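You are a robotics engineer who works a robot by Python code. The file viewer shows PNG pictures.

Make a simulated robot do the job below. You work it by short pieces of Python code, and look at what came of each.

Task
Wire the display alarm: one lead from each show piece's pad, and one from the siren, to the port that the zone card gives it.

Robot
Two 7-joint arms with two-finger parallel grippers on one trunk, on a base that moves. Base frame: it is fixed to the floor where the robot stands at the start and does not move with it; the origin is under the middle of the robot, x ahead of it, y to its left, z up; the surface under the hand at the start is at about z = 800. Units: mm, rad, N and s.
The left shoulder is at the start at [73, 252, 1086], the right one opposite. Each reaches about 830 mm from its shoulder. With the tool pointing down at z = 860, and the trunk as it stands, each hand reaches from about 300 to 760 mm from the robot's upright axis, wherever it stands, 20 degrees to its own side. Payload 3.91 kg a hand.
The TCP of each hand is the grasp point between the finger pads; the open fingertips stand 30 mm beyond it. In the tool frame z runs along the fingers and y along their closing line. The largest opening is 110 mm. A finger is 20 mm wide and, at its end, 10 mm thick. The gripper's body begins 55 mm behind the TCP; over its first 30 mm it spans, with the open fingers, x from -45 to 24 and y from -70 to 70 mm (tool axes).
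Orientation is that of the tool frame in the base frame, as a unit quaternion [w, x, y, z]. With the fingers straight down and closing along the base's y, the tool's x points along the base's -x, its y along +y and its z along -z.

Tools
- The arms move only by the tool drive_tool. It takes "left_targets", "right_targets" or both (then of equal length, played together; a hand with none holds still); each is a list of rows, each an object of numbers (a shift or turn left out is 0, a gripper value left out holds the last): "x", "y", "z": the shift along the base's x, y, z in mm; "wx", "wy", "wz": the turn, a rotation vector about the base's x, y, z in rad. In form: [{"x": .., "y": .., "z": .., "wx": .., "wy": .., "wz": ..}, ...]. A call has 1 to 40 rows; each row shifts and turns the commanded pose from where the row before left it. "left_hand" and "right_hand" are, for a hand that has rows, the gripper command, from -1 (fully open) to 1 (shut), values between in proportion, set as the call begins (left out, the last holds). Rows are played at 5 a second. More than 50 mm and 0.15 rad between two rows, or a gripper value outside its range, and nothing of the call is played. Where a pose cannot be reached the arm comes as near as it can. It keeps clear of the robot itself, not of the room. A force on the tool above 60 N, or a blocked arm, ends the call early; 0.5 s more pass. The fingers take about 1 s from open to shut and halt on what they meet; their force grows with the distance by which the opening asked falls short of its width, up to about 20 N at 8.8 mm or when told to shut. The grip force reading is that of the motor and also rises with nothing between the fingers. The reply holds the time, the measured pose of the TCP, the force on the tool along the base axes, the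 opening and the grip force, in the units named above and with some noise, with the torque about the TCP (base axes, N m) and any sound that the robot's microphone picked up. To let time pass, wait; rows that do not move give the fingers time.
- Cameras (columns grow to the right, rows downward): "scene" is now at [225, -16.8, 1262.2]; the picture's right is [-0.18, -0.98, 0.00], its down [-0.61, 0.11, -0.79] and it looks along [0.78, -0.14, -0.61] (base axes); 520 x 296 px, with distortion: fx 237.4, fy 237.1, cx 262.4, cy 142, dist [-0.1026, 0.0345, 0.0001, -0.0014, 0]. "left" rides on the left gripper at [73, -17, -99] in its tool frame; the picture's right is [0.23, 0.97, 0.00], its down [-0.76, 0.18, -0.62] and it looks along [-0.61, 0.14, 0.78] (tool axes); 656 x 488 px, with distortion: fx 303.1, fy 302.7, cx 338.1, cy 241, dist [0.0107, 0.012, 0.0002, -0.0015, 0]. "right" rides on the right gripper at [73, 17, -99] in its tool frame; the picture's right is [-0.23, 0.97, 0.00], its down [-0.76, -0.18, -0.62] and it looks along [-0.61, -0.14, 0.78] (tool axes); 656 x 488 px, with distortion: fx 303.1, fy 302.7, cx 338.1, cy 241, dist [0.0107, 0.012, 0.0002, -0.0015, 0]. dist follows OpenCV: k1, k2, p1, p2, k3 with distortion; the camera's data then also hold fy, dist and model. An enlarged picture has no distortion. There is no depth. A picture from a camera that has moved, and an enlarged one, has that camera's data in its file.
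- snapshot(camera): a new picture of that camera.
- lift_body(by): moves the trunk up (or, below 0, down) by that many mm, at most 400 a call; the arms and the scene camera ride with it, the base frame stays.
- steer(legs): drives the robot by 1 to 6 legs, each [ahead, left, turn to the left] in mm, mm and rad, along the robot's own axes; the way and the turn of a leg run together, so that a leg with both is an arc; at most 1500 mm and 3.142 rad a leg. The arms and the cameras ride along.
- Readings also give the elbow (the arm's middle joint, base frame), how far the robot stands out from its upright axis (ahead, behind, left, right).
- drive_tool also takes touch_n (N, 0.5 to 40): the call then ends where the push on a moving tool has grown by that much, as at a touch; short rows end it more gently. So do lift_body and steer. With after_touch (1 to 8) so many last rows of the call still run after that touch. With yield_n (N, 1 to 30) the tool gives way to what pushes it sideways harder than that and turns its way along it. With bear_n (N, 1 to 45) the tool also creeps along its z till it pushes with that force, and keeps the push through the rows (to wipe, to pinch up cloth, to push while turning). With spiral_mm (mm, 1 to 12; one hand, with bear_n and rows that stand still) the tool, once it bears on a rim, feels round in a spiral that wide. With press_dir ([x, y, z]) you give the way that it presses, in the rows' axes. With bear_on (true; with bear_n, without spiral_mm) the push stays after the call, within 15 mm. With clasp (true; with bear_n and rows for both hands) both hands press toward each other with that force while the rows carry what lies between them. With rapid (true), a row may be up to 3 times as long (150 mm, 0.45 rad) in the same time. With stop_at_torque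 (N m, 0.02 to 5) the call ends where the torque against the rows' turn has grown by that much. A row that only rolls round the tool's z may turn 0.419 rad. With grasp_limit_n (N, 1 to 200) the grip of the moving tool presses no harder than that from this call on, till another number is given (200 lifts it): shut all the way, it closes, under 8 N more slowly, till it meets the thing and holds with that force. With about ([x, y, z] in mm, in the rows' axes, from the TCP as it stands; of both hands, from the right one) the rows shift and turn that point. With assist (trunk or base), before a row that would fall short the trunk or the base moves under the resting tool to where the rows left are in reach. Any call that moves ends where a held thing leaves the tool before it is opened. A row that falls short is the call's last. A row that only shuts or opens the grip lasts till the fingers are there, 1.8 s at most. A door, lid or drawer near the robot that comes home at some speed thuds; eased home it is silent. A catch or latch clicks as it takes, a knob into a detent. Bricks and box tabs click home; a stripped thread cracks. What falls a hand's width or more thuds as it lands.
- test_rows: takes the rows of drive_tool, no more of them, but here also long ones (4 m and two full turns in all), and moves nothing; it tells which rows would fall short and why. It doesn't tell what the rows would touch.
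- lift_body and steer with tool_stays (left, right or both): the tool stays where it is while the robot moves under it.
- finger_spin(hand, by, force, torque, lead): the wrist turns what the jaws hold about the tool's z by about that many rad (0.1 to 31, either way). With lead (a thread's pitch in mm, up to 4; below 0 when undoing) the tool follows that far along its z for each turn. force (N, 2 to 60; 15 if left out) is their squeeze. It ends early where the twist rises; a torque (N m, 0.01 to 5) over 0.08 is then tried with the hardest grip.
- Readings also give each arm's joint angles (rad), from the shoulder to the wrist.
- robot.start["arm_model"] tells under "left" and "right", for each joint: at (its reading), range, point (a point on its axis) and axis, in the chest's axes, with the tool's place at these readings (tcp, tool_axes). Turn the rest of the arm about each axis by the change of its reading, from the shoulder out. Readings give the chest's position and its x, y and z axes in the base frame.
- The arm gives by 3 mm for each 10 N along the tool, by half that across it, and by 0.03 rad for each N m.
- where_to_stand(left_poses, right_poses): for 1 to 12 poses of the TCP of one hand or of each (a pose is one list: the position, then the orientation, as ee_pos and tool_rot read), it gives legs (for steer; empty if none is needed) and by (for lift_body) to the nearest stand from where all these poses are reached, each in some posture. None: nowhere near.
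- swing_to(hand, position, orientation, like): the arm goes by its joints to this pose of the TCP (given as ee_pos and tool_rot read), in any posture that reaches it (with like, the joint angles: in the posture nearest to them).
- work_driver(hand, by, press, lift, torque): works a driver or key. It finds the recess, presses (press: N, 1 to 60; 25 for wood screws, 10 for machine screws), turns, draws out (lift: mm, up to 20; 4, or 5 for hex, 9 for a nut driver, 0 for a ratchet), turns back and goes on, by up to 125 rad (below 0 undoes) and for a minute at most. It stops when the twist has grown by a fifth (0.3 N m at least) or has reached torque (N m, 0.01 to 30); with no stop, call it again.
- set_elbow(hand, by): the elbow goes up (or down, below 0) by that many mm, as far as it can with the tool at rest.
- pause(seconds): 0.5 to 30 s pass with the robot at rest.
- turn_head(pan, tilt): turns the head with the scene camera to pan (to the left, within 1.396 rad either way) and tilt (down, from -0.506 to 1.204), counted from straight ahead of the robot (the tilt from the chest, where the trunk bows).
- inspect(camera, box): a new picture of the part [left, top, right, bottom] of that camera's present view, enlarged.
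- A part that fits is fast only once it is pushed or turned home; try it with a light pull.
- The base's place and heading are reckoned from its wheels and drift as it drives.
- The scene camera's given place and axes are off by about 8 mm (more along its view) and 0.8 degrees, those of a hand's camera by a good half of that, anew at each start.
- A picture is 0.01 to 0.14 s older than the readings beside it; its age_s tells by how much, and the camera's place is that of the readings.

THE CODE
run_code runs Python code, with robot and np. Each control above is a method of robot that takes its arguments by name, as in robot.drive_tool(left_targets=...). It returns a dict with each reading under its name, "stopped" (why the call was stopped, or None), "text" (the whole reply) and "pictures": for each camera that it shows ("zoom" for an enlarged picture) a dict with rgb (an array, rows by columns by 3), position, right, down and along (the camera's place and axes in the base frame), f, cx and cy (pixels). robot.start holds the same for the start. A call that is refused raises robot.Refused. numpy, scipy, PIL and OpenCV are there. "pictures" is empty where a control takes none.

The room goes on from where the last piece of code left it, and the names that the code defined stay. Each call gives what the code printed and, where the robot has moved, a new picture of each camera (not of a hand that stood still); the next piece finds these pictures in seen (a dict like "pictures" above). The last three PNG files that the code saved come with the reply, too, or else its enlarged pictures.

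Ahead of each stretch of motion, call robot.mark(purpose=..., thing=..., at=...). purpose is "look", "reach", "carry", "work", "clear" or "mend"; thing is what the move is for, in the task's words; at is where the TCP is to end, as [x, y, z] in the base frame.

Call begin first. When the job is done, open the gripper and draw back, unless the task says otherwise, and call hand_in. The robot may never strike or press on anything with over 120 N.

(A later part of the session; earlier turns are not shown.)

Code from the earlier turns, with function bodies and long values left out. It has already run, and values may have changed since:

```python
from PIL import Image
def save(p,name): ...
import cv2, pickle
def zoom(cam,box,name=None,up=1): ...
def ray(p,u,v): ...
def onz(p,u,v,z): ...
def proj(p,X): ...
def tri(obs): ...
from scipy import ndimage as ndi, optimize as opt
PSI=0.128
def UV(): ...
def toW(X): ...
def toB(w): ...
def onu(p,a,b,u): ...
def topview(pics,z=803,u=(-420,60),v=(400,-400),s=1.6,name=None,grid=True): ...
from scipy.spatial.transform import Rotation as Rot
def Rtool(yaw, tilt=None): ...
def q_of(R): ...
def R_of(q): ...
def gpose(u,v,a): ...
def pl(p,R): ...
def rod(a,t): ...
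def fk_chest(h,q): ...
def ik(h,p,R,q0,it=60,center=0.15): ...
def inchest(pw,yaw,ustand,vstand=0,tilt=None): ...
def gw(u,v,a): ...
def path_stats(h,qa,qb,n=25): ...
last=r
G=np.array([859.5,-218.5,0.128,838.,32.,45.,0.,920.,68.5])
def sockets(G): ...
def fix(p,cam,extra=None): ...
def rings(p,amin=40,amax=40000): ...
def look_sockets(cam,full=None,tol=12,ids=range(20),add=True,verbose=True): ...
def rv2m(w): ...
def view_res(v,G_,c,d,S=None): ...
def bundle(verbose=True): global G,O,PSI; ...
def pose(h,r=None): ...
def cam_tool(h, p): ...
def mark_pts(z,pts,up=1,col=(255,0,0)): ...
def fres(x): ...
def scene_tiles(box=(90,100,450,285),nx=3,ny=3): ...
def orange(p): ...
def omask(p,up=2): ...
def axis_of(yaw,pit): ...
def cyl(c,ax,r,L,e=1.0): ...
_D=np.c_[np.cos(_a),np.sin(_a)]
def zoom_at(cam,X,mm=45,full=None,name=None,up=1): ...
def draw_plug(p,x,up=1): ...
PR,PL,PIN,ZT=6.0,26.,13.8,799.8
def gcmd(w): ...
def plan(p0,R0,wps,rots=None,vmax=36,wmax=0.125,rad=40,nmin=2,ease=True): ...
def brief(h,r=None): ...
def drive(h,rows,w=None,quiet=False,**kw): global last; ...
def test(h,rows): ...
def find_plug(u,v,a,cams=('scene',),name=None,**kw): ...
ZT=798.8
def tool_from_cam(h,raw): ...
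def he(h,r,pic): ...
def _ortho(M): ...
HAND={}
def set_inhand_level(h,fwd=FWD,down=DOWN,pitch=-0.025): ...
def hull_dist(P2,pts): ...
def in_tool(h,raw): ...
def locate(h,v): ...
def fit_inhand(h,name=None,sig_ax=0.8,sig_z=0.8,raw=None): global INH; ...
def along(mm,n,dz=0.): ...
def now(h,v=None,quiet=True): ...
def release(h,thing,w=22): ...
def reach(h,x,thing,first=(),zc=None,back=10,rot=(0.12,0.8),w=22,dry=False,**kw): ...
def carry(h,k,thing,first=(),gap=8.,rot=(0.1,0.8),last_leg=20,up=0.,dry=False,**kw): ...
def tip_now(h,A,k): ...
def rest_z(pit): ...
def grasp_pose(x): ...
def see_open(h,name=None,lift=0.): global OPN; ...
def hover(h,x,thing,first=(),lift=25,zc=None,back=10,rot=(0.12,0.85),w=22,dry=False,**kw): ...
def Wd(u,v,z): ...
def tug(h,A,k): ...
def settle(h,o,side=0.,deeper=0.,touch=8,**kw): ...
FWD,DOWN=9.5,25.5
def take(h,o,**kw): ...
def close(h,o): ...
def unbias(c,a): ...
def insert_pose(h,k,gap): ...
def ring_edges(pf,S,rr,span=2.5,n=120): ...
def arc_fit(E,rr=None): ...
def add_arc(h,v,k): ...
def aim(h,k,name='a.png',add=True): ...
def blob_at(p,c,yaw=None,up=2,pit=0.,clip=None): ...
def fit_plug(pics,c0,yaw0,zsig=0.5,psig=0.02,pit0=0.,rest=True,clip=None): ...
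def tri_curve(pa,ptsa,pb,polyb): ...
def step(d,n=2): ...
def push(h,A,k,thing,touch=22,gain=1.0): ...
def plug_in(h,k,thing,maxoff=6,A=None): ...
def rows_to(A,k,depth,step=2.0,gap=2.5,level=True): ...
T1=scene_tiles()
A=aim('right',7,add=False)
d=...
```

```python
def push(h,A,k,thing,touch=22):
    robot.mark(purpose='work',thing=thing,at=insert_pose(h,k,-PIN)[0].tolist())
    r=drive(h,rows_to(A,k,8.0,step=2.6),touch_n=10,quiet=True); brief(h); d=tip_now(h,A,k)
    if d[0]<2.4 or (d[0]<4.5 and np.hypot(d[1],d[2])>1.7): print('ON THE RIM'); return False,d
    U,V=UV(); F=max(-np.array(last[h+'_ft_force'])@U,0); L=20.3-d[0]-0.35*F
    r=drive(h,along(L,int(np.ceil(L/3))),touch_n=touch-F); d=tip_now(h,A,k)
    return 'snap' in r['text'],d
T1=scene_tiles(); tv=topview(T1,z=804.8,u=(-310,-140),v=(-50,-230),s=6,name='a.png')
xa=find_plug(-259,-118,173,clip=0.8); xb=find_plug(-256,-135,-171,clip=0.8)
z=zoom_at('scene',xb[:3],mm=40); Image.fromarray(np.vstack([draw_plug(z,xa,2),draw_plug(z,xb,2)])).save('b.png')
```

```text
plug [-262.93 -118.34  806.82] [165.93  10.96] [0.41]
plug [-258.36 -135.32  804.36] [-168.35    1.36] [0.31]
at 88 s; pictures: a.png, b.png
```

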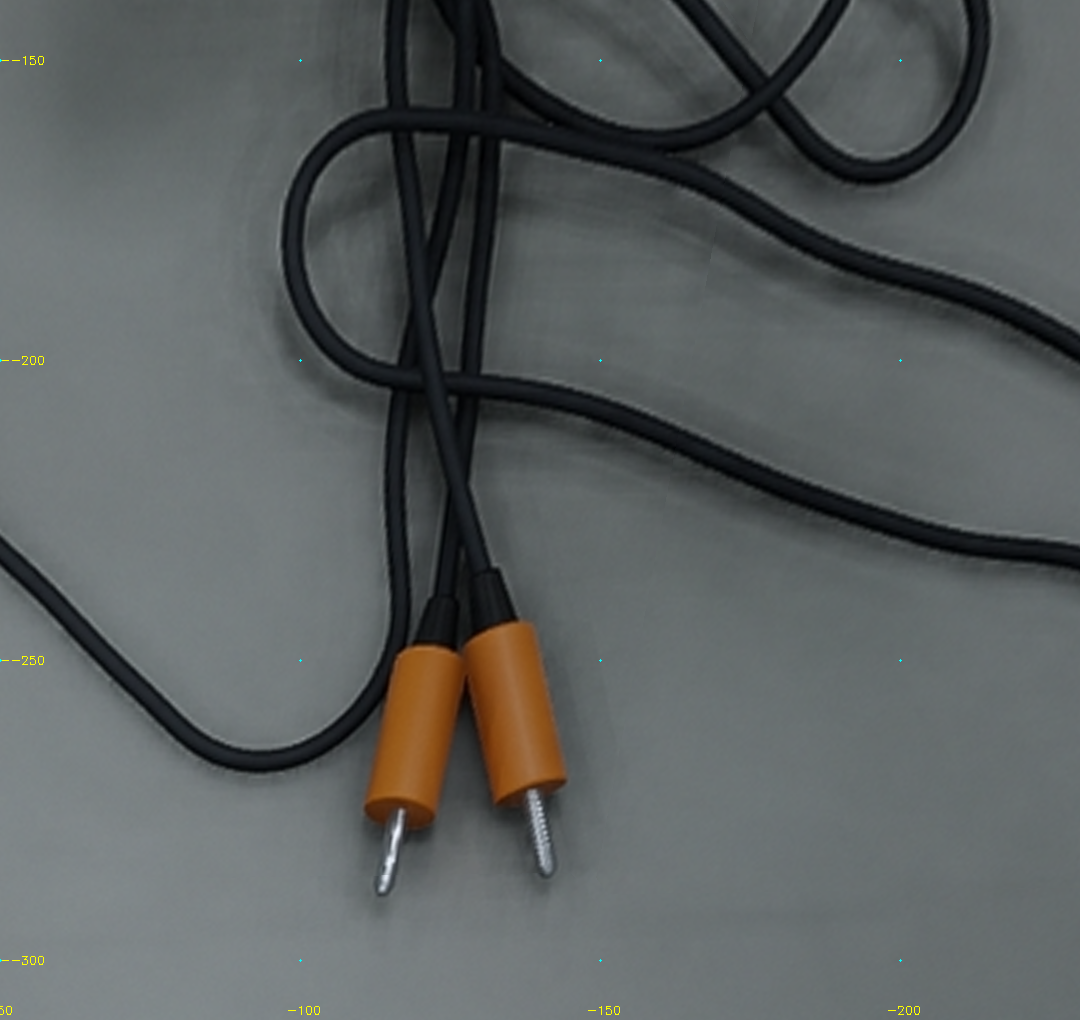

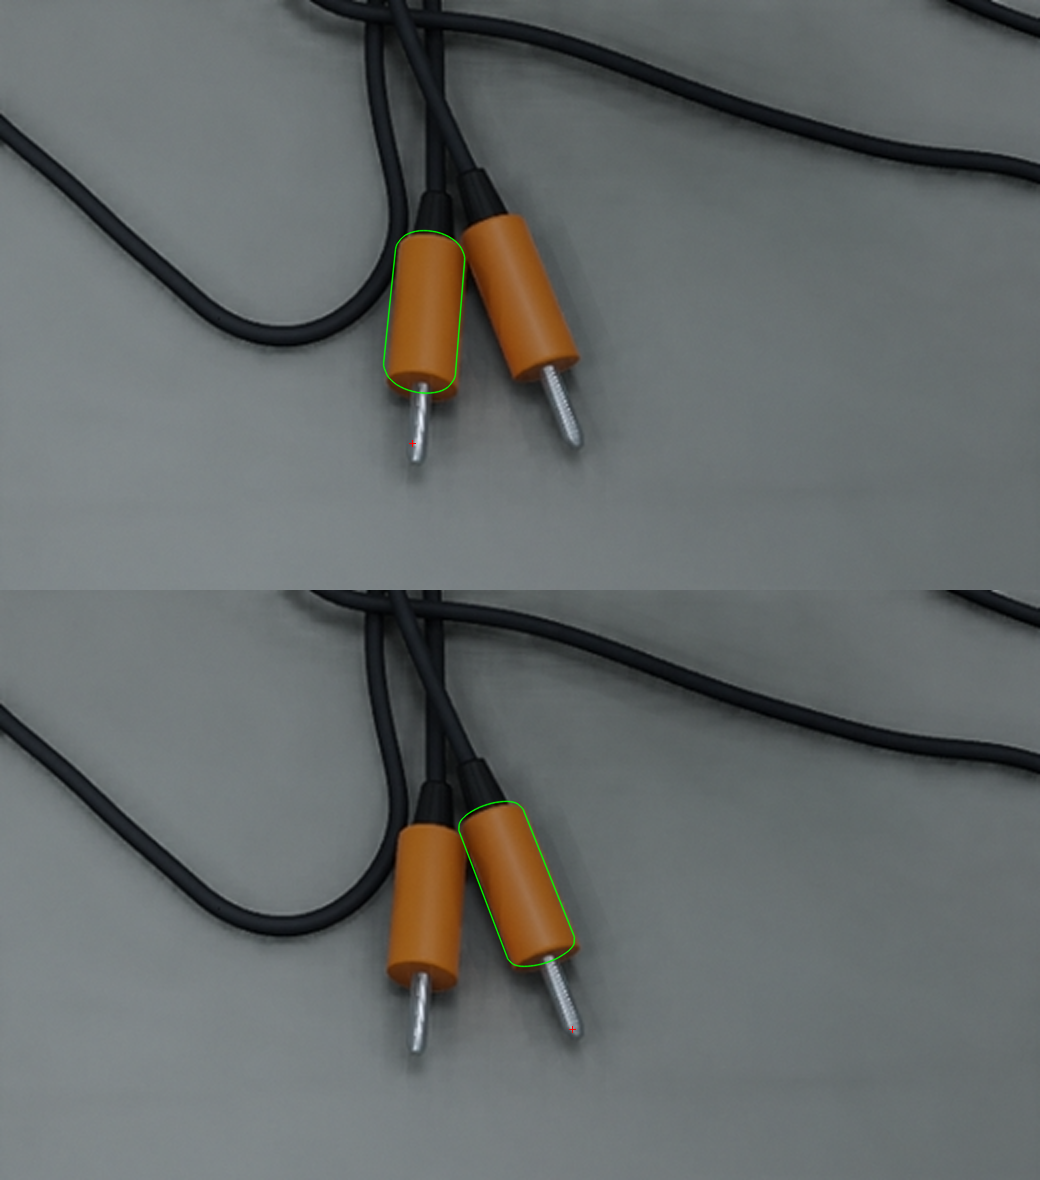

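```python
def yawW(R): return np.arctan2(-R[0,1],R[1,1])-PSI
def turn_keys(R0,R1,dyaw,f0,f1):
    """rotation keys that turn by dyaw (rad, signed) about the vertical from R0 to R1"""
    y0=yawW(R0); ks=[(f0,R0)] if f0>0 else []
    n=int(np.ceil(abs(dyaw)/1.2))
    t0=np.arccos(-R0[2,2]); t1=np.arccos(-R1[2,2])
    for i in range(1,n): ks.append((f0+(f1-f0)*i/n,Rtool(y0+dyaw*i/n+PSI,t0+(t1-t0)*i/n)))
    return ks+[(f1,R1)]
xb=np.r_[toB([-258.8,-135.6,ZT+PR]),np.radians(-168.5)+PSI,0]
pg,Rg=grasp_pose(xb); d=axis_of(xb[3],0); ph=pg+d*22+[0,0,16]
p,R=now('right')
rows=plan(p,R,[p+Wd(-22,0,30),toB([-150,-120,915.]),ph+[0,0,55]-10*d,ph],turn_keys(R,Rg,np.radians(-168),0.14,0.9))
print(len(rows)); t=test('right',rows+step([0,0,-16],1)+step(-22*d,1))
```

```text
29
test: every row is in reach
at 88 s; pictures: scene, 557_zoom.png, 558_zoom.png, 559_zoom.png
```

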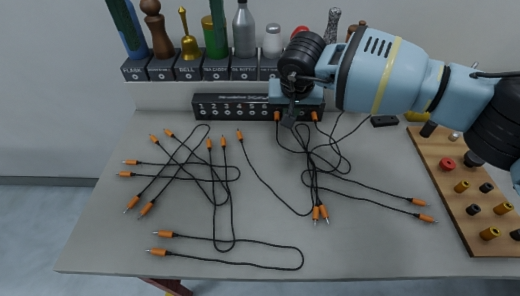

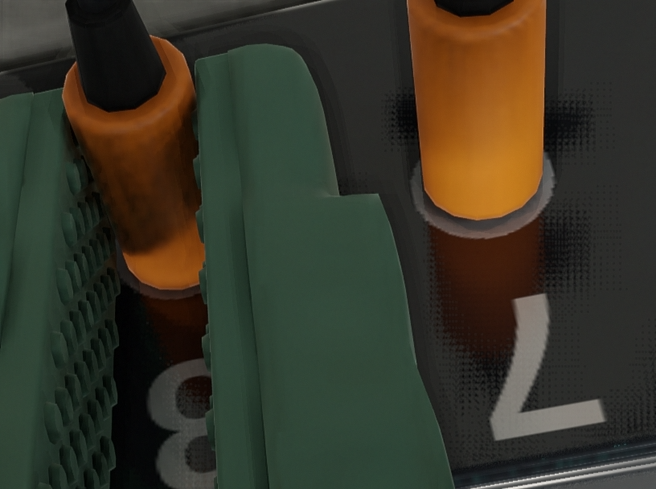

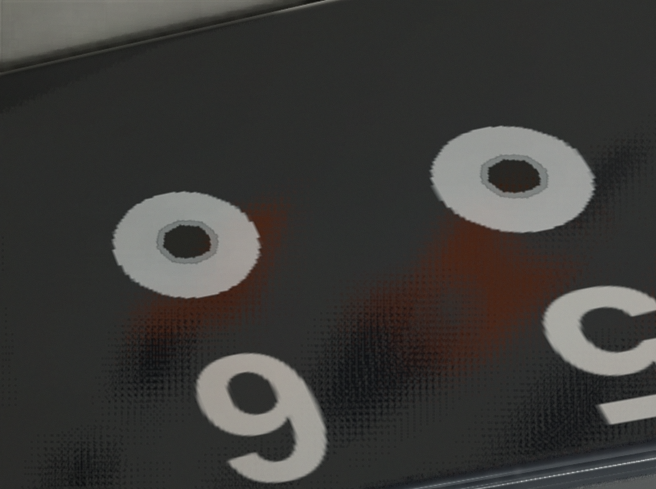

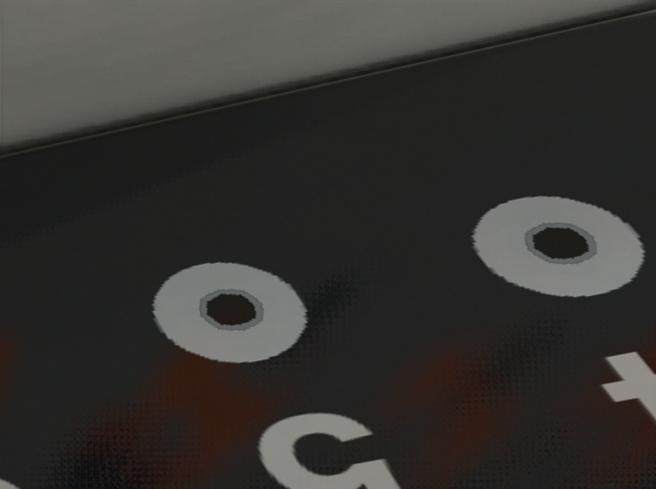

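```python
release('right',"plug in port 8",w=19)
p,R=now('right')
rows=plan(p,R,[p+Wd(-22,0,30),toB([-150,-140,910.]),ph+[0,0,50]-10*d,ph],turn_keys(R,Rg,np.radians(-168),0.14,0.9))
robot.mark(purpose='reach',thing='plug of the timer lead',at=pg.tolist())
drive('right',rows,w=19); print('aim',toW(ph))
def level_cam(h,raw,lift=0.):
    p=in_tool(h,raw); Rl=Rtool(0.); q=dict(p); q['position']=Rl@p['position']+[0,0,ZT+PR+DOWN+lift]
    for k in ('right','down','along'): q[k]=Rl@p[k]
    return q
def see_at(h,c0,yaw0=0.,name='a.png',clip=None,zsig=1.5,psig=0.03,mm=32):
    """a plug expected at c0 in the level hand frame"""
    lift=-c0[2]-DOWN; full=level_cam(h,robot.snapshot(camera=h)['pictures'][h],lift); c=np.array([c0[0],c0[1],ZT+PR])
    px=proj(full,c)[0]; bw=max(110,2*mm*full['f']/((c-full['position'])@full['along'])); bh=bw*488/656
    l=np.clip(px[0]-bw/2,0,656-bw); t=np.clip(px[1]-bh/2,0,488-bh)
    q=level_cam(h,zoom(h,[l,t,l+bw,t+bh]),lift)
    o=fit_plug([q],c,yaw0,zsig=zsig,psig=psig,rest=False,clip=clip)
    if o is None: print('no plug seen'); Image.fromarray(q['rgb'].astype(np.uint8)).save(name); return None
    x,rms=o; l=x[:3]-[0,0,ZT+PR+DOWN+lift]; print('plug from the hand',l,np.degrees(x[3:]),rms)
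    global QC; QC=q
    Image.fromarray(draw_plug(q,x,2)).save(name); return l,x[3],x[4]
o=see_at('right',[FWD-22,0,-DOWN-16],clip=3)
```

```text
t=95.1 right W=[-271.96 -139.74  846.  ] yaw=-168.8 tilt=19.7 F(u,v,z)=[ 0.13 -0.62  0.1 ] open=18.6 gf=0.0 q=[ 2.13  0.55 -1.8   1.92 -1.3   1.5   1.15] elbow=[-292. -415. 1088.] stop=None
    right joints allow a turn about the tool's z of: [1.92, -4.189]
aim [-271.05 -138.09  846.3 ]
plug from the hand [-10.82  -1.69 -40.34] [5.28 0.21] [0.35]
at 95 s; pictures: scene, right, a.png
```

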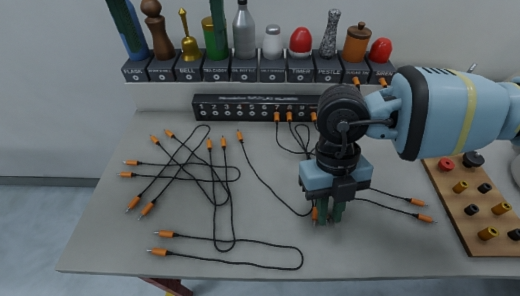

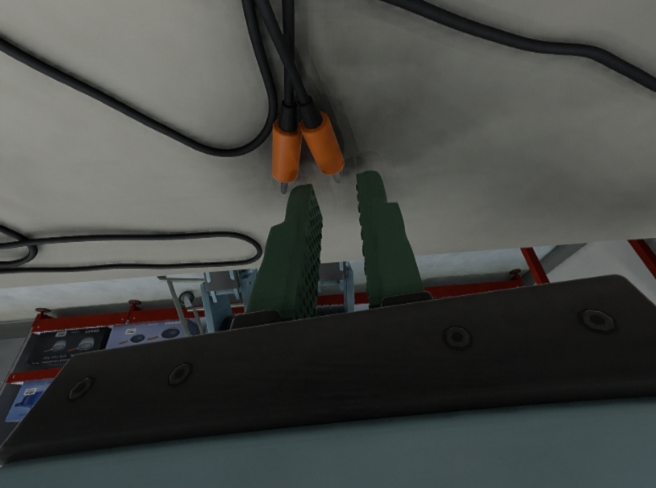

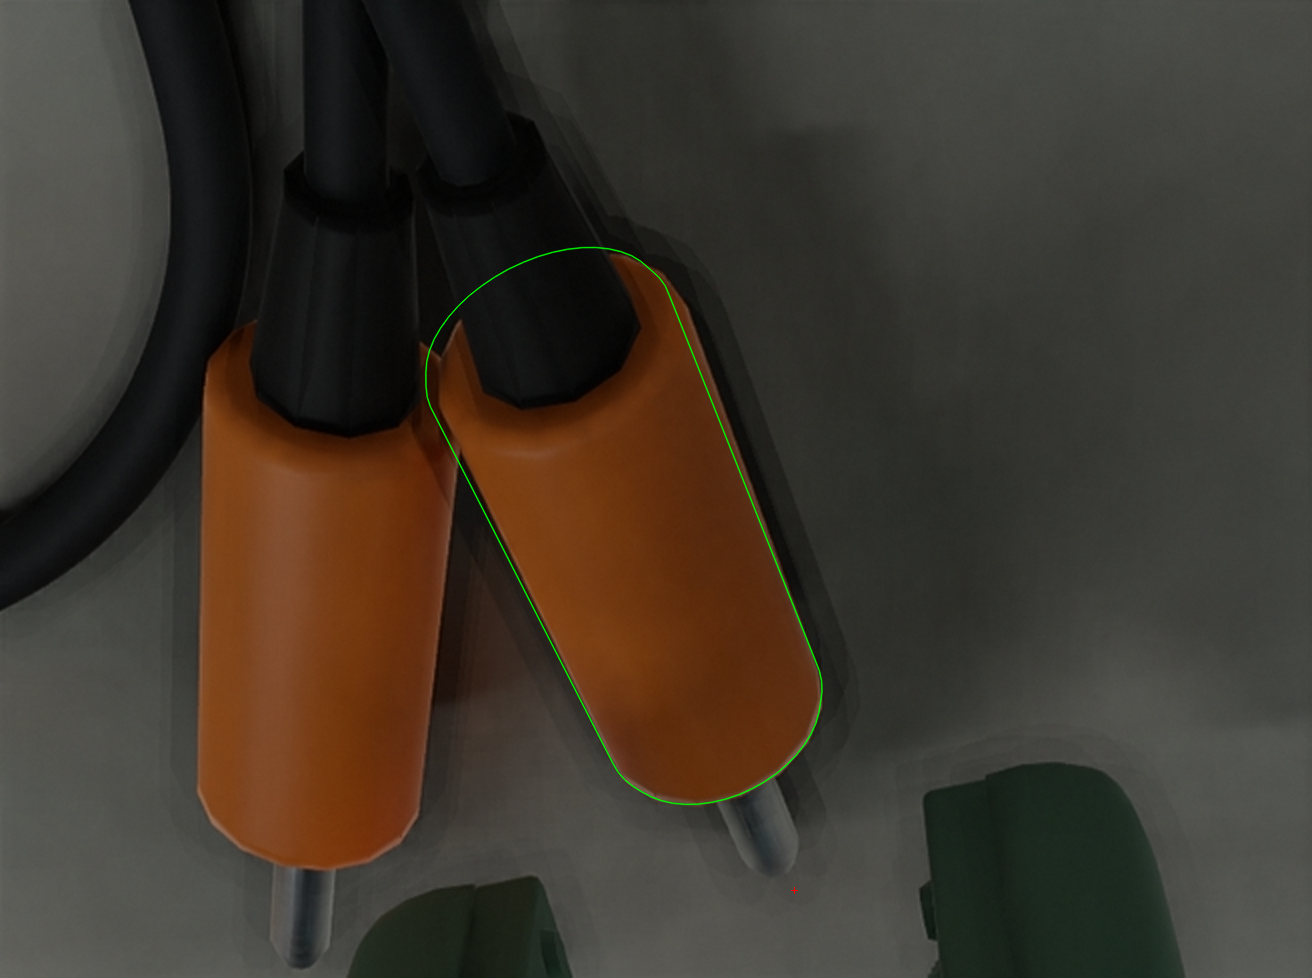

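```python
p,R=pose('right'); Lf=R@Rtool(0.).T; Rn=Rot.from_euler('z',np.radians(2)).as_matrix()@R
rows=plan(p,R,[p+Lf@np.array([0,0.7,-13.6]),p+Lf@np.array([-20.8,0.2,-14.8])],[(0.4,Rn)],vmax=8,rad=4)
drive('right',rows,touch_n=8)
o=see_at('right',[FWD,-1.5,-DOWN],clip=4)
```

```text
t=96.4 right W=[-271.9  -140.05  836.7 ] yaw=-166.8 tilt=19.7 F(u,v,z)=[-0.09  0.11 -0.8 ] open=18.6 gf=0.0 q=[ 2.12  0.54 -1.8   1.91 -1.32  1.5   1.12] elbow=[-290. -415. 1082.] stop=stopped in row 3 (right hand): the force on the tool changed by as much as was asked; the commanded pose now lies on the row's line, as far along as the tool got
    right joints allow a turn about the tool's z of: [1.92, -4.014] | stopped in row 3 (right hand): the force on the tool changed by as much as was asked; the commanded pose now lies on the row's line, as far along as the tool got
no plug seen
at 96 s; pictures: scene, right, a.png
```

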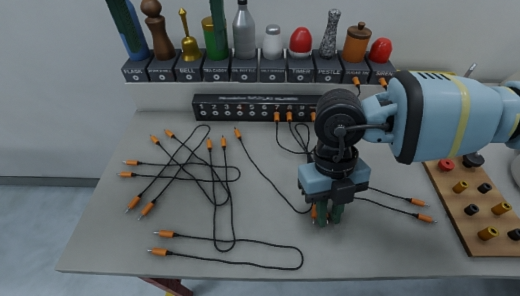

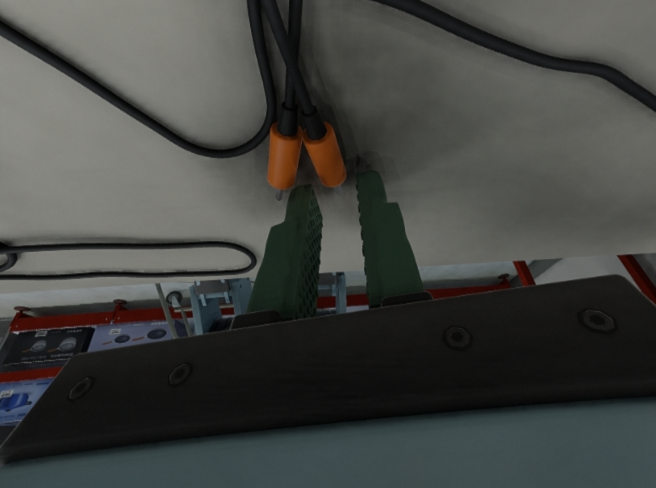

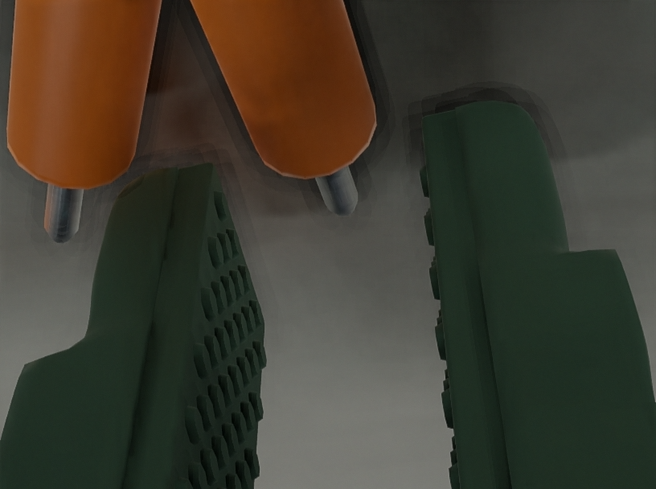

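```python
o=see_at('right',[-12,-1.5,-31],yaw0=0.03,clip=1.5,name='a.png')
o2=see_at('right',[-9,-18,-31],yaw0=-0.38,clip=1.5,name='b.png')
T1=scene_tiles(); _=topview(T1,z=803,name='c.png')
```

```text
plug from the hand [-16.64  -1.11 -27.71] [ 7.98 -0.63] [0.67]
plug from the hand [-25.73 -12.63 -18.26] [-27.11 -22.25] [0.41]
at 96 s; pictures: a.png, b.png, c.png
```

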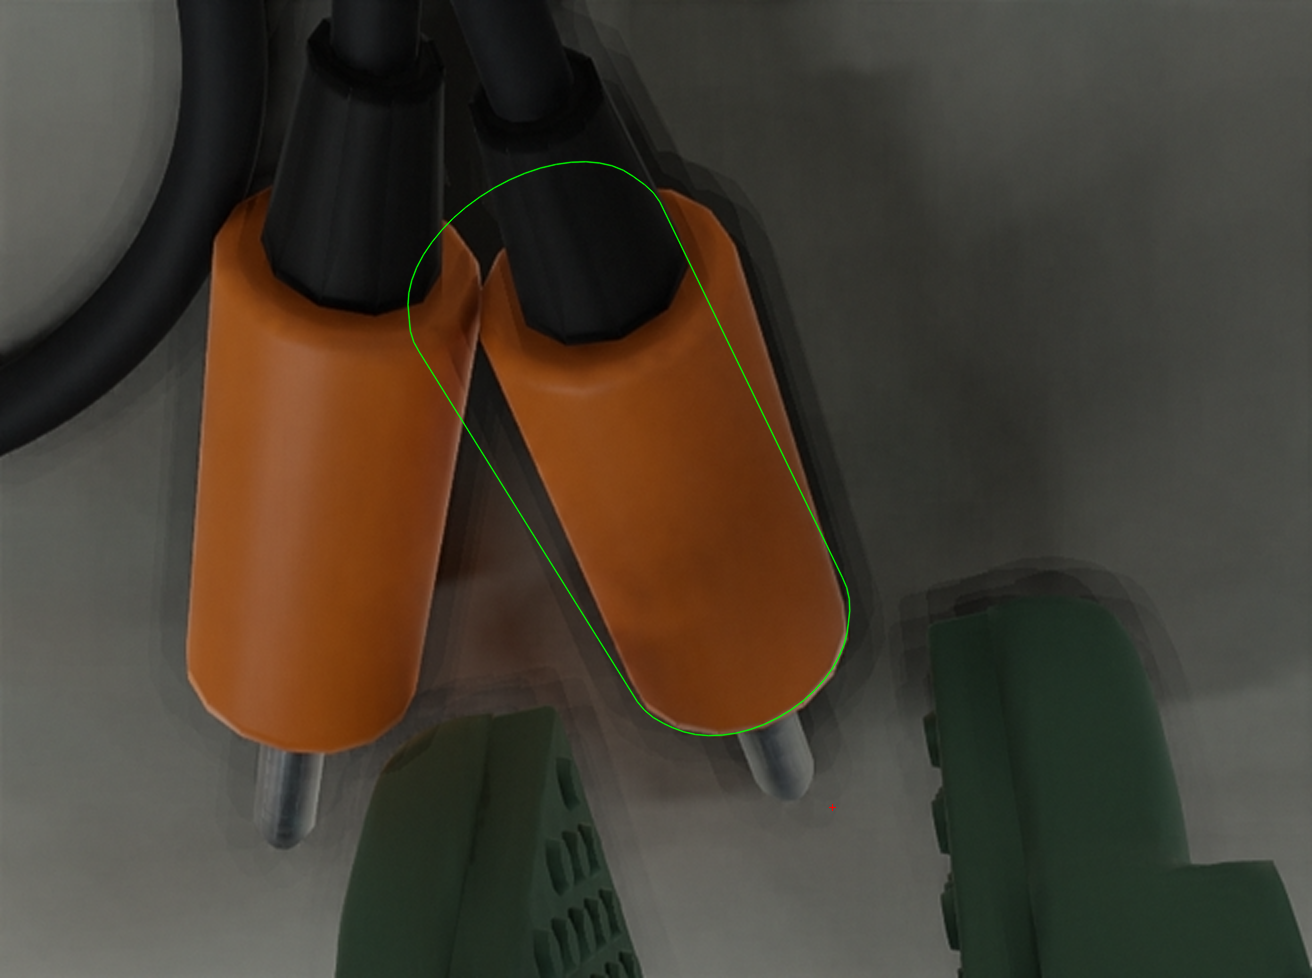

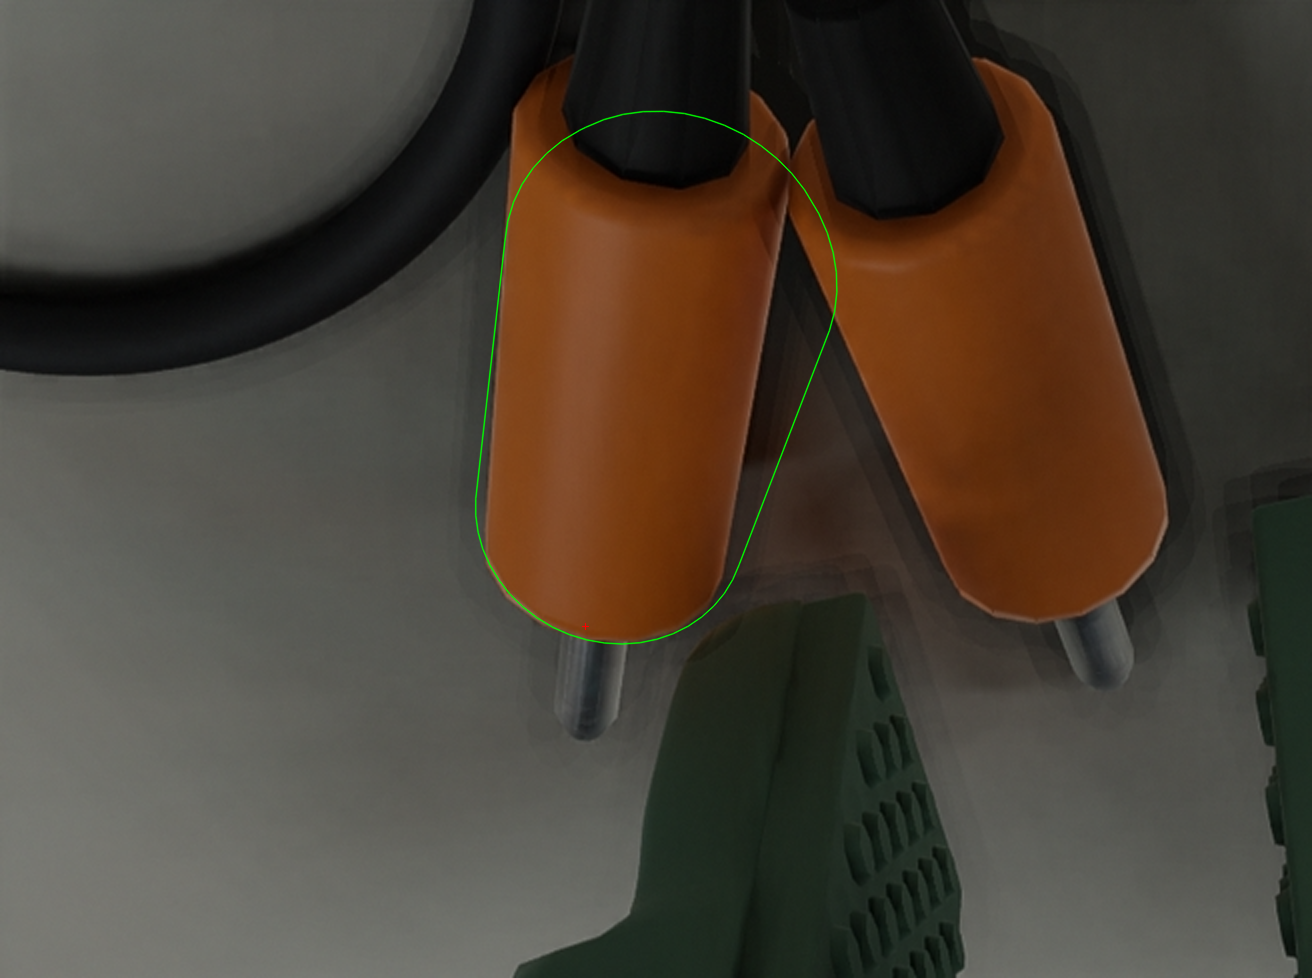

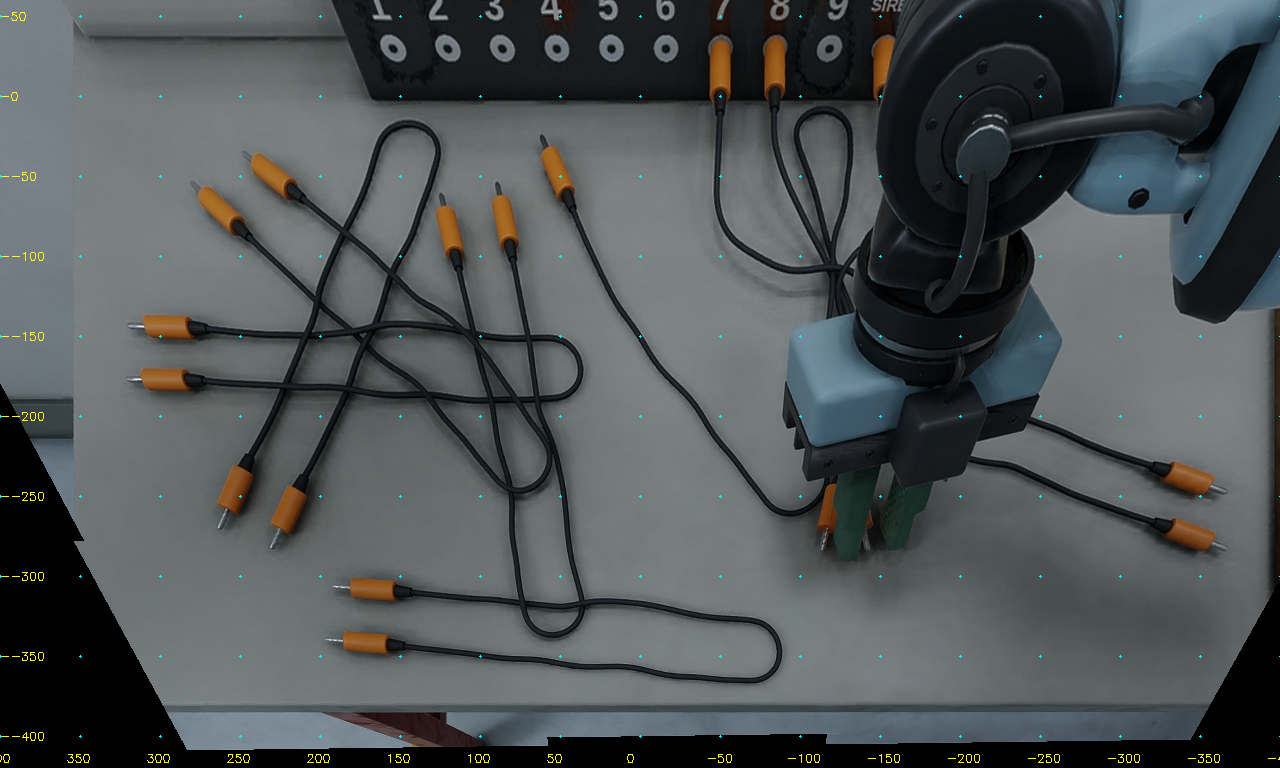

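```python
_blob_plain=blob_at
def blob_at(p,c,yaw=None,up=2,pit=0.,clip=None):
    if clip!='split': return _blob_plain(p,c,yaw,up,pit,clip)
    m=omask(p,up); dep=(c-p['position'])@p['along']; sc=p['f']/dep*up; px=proj(p,c)[0]*up
    core=ndi.distance_transform_edt(m)>3.2*sc; lab,n=ndi.label(core)
    if n==0: return None
    cs=np.array(ndi.center_of_mass(core,lab,range(1,n+1)))[:,::-1]; k=int(np.argmin(np.linalg.norm(cs-px,axis=1)))
    from skimage.segmentation import watershed
    return None
def _split(p,c,yaw,pit,up=2):
    m=omask(p,up); dep=(c-p['position'])@p['along']; sc=p['f']/dep*up; px=proj(p,c)[0]*up
    core=ndi.distance_transform_edt(m)>3.0*sc; lab,n=ndi.label(core)
    if n==0: return None
    cs=np.array(ndi.center_of_mass(core,lab,range(1,n+1)))[:,::-1]; k=int(np.argmin(np.linalg.norm(cs-px,axis=1)))
    L=lab.copy(); ker=np.ones((3,3),np.uint8); k2=cv2.getStructuringElement(cv2.MORPH_CROSS,(3,3))
    for i in range(int(12*sc)):
        D=cv2.dilate(L.astype(np.uint8),ker if i%2 else k2); g=(L==0)&m&(D>0)
        if not g.any(): break
        L[g]=D[g]
    yy,xx=np.nonzero(L==k+1); P=(np.c_[xx,yy]-(up-1)/2)/up
    return (P@_D.T).max(0)+0.5/up, sc/up
def blob_at(p,c,yaw=None,up=2,pit=0.,clip=None):
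    return _split(p,c,yaw,pit,up) if clip=='split' else _blob_plain(p,c,yaw,up,pit,clip)
o=see_at('right',[-12,-1.5,-31],yaw0=0.03,clip='split',name='a.png')
o2=see_at('right',[-12,-18,-31],yaw0=-0.38,clip='split',name='b.png')
```

```text
plug from the hand [-10.43  -0.52 -33.04] [-0.75 -2.63] [0.36]
plug from the hand [-18.25 -15.67 -29.37] [-27.95  -0.66] [0.54]
at 96 s; pictures: a.png, b.png
```

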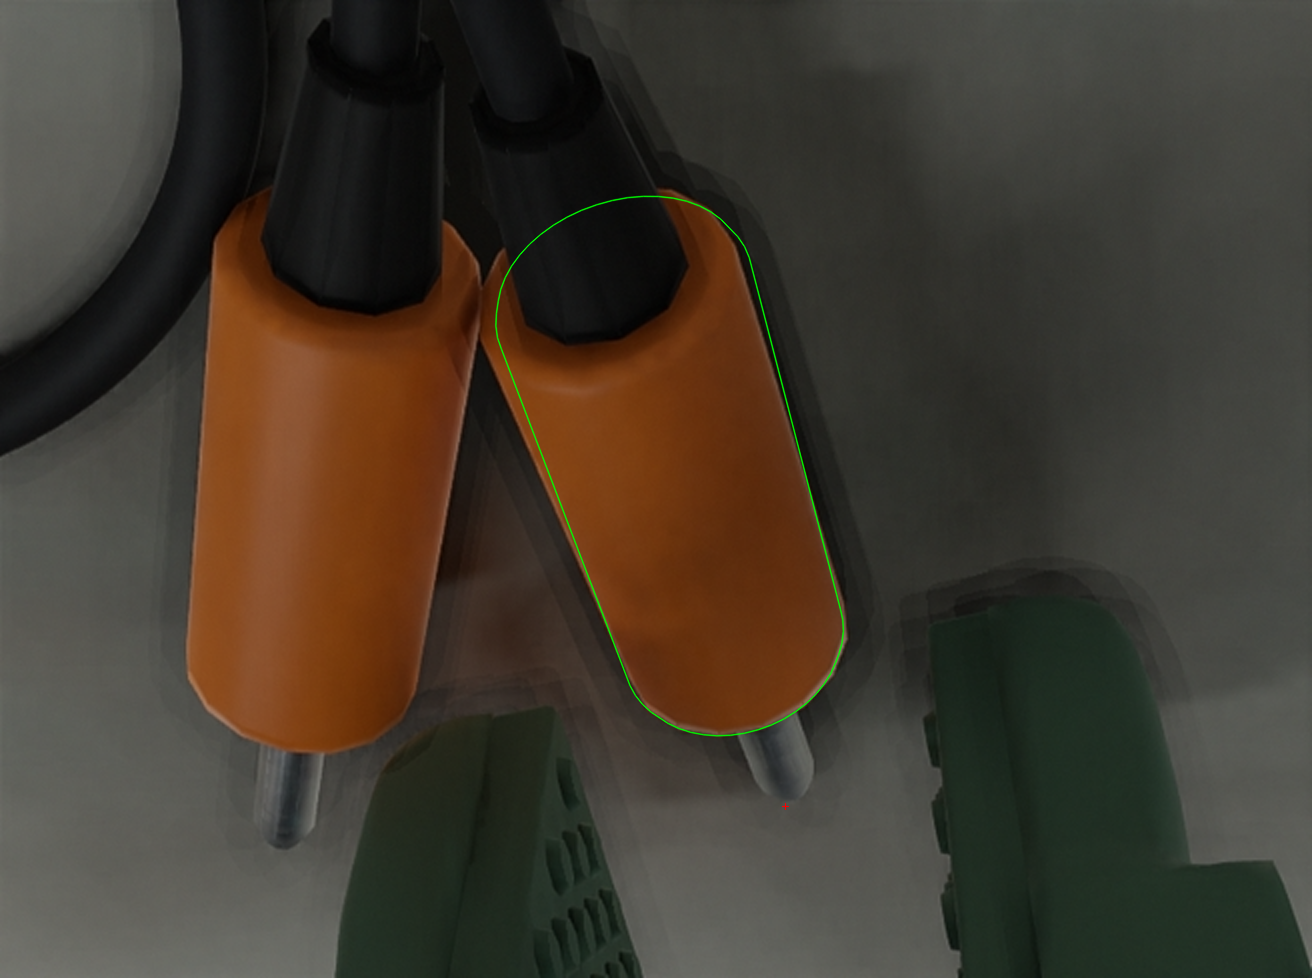

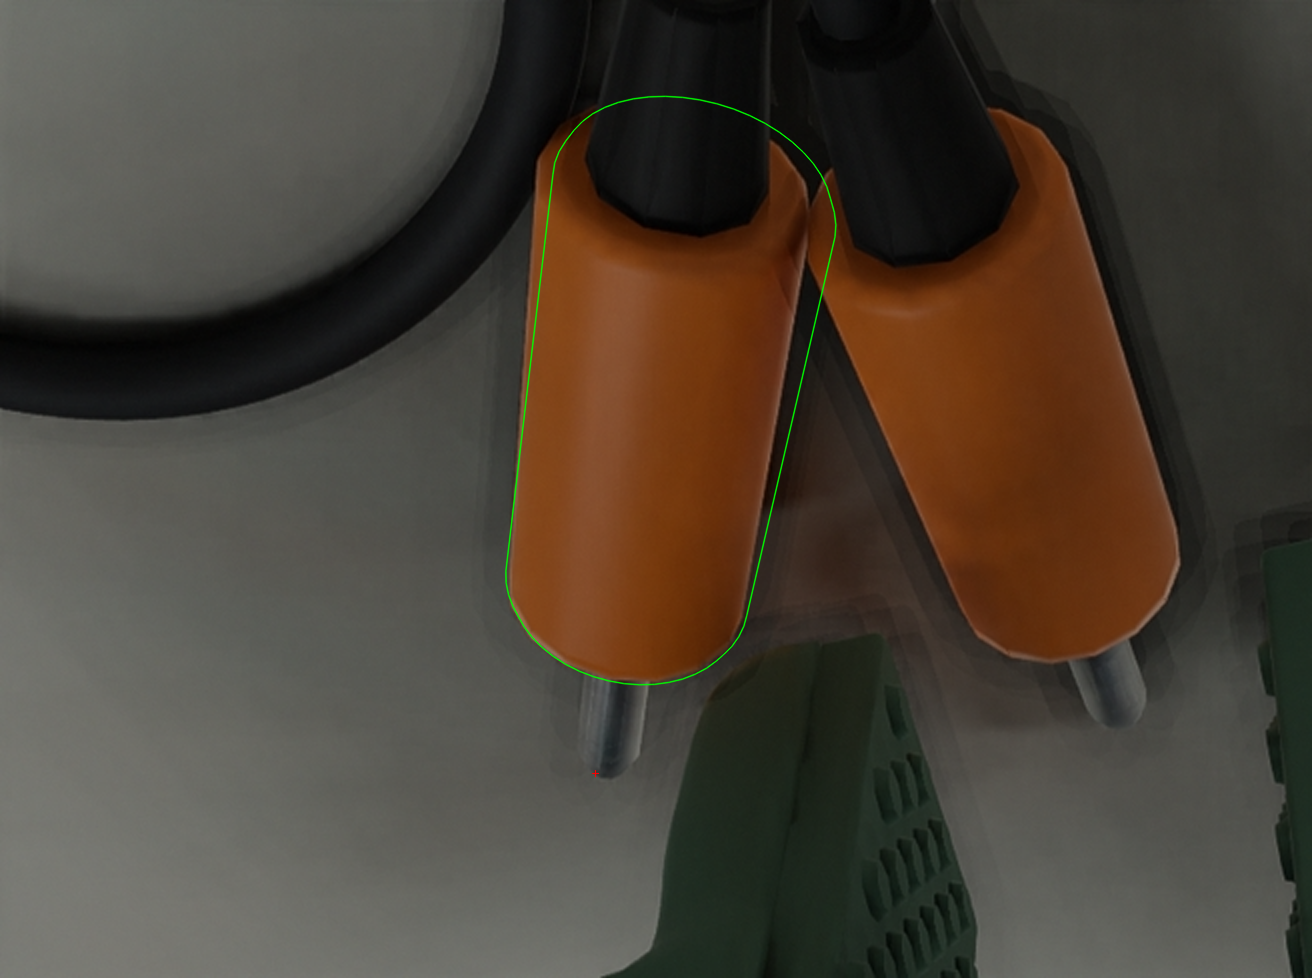

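```python
p,R=pose('right'); Lf=R@Rtool(0.).T
rows=plan(p,R,[p+Lf@np.array([0.5,1.5,-4.6]),p+Lf@np.array([-21.8,1.0,-5.0])],[(1,R)],vmax=7,rad=2)
drive('right',rows,touch_n=10)
o=see_at('right',[FWD,-1.5,-DOWN],clip=None)
```

```text
t=98.0 right W=[-249.67 -134.64  832.1 ] yaw=-166.7 tilt=19.8 F(u,v,z)=[-1.21 -0.97  2.9 ] open=18.6 gf=0.0 q=[ 2.1   0.5  -1.8   1.81 -1.32  1.51  1.06] elbow=[-285. -406. 1082.] stop=None
    right joints allow a turn about the tool's z of: [2.269, -4.014]
plug from the hand [ 10.81   1.76 -26.56] [-3.2  -2.95] [0.21]
at 98 s; pictures: scene, right, a.png
```

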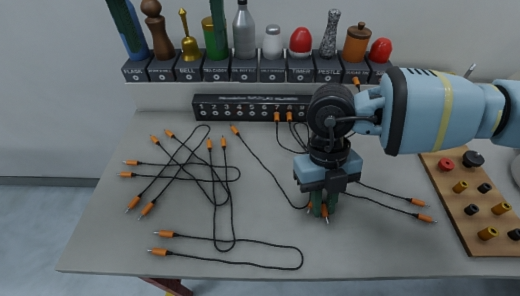

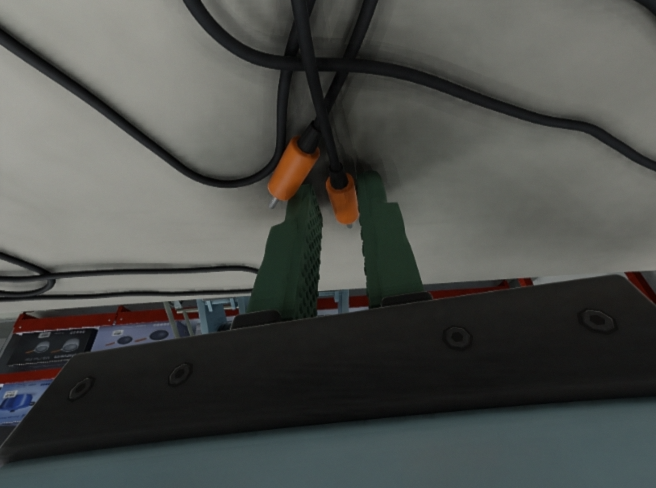

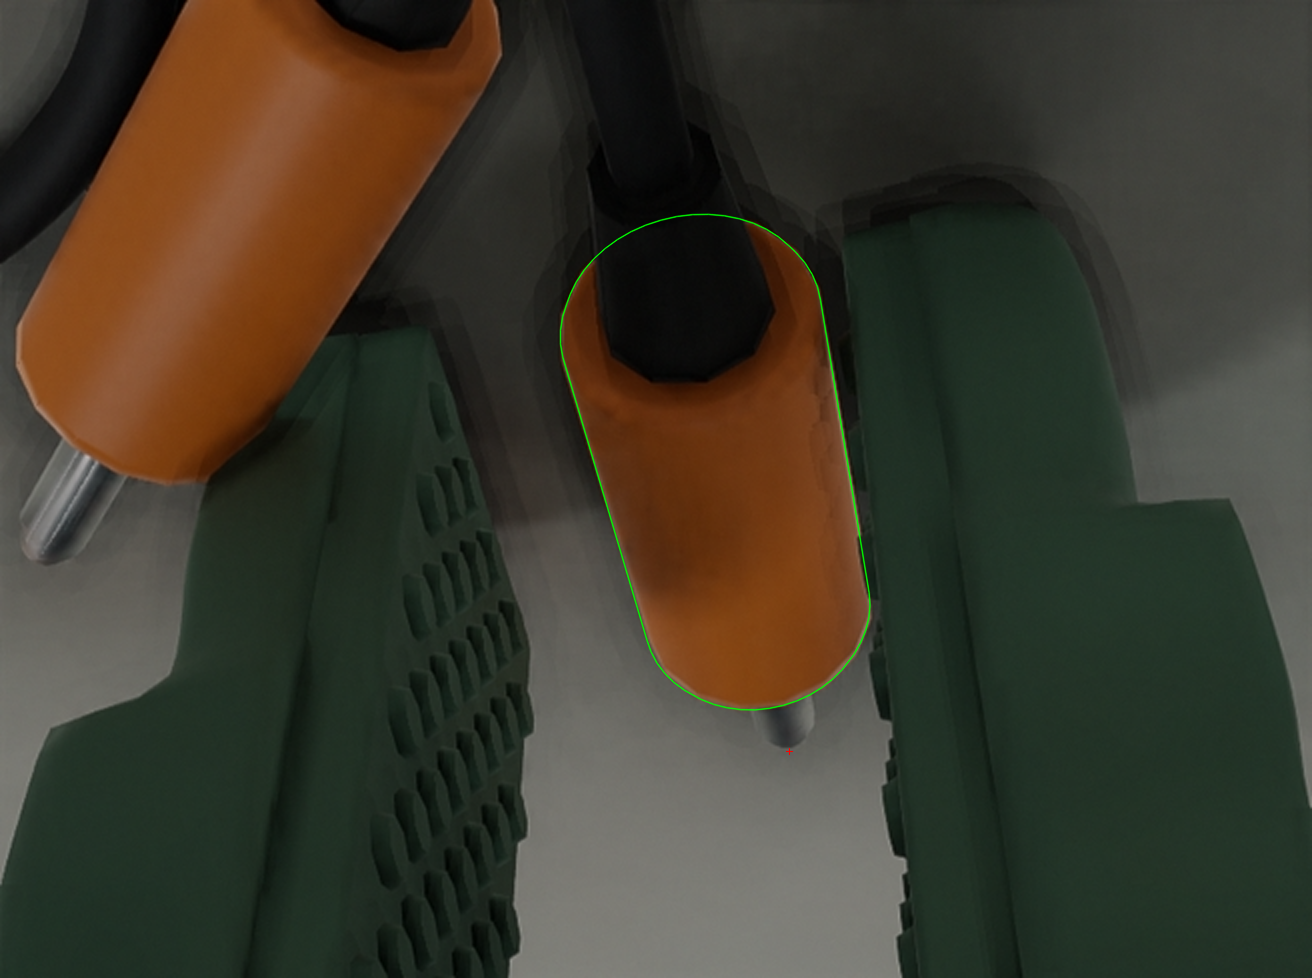

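```python
def carry2(h,k,thing,via,dyaw=None,f=(0.1,0.8),gap=7.,last_leg=22,up=0.,dry=False,**kw):
    """via: way points in work coordinates, or functions of the start"""
    p,R=now(h); pi_,Ri=insert_pose(h,k,gap+1); U,V=UV()
    if dyaw is None: dyaw=(yawW(Ri)-yawW(R)+np.pi)%(2*np.pi)-np.pi
    wps=[p+w[1] if isinstance(w,tuple) else toB(w) for w in via]+[pi_-U*last_leg+[0,0,up],pi_]
    rows=plan(p,R,wps,turn_keys(R,Ri,dyaw,*f),**kw)
    t=robot.test_rows(**{h+'_targets':rows[:40]})['text']
    if dry or 'every row' not in t: print(len(rows),t); return False
    robot.mark(purpose='carry',thing=thing,at=insert_pose(h,k,-PIN)[0].tolist())
    drive(h,rows); print('aim',toW(pi_)); return not last['stopped']
close('right',o); HAND['right']=fit_inhand('right','b.png')
if 10.5<last['right_opening']<11.8:
    ok=carry2('right',8,'plug of the timer lead to port 9',[('d',Wd(2,0,35)),[-195,-135,888.],[-120,-118,888.]],f=(0.08,0.72),up=3,vmax=24,rad=30)
    if ok: A=aim('right',8)
    T1=scene_tiles(); _=topview(T1,z=803,name='c.png')
```

```text
t=98.8 right W=[-249.5  -134.86  831.8 ] yaw=-166.7 tilt=19.8 F(u,v,z)=[ 0.22 -0.73  0.1 ] open=11.1 gf=19.7 q=[ 2.1   0.5  -1.8   1.81 -1.32  1.51  1.06] elbow=[-285. -406. 1082.] stop=None
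    right joints allow a turn about the tool's z of: [2.269, -4.014]
in hand [ 10.86  -0.59 -26.06] [ 1.17 -1.92] tip [ 37.64  -0.05 -26.96] n 157 med 0.026
t=105.0 right W=[ -48.42 -111.26  858.2 ] yaw=-1.2 tilt=23.6 F(u,v,z)=[ 0.11  0.09 -0.4 ] open=11.1 gf=20.4 q=[ 2.2   0.39 -1.87  1.54 -1.88  1.18 -1.84] elbow=[-270. -369. 1104.] stop=None
    right joints allow a turn about the tool's z of: [5.411, -1.222]
aim [ -47.73 -111.15  854.93]
arc [ 0.48 -0.84] 48
in hand [ 10.73  -0.59 -26.01] [ 0.39 -1.94] tip [ 37.52  -0.41 -26.91] n 164 med 0.028
view corr [-0.38  0.75  0.77] [ 0.02 -0.01  0.04] rms 0.018 n 3
tip-socket [-8.58  1.96  1.4 ] axis yaw,pitch [-0.79  0.08] rings [4, 5, 8]
at 105 s; pictures: scene, right, b.png, a.png, c.png
```

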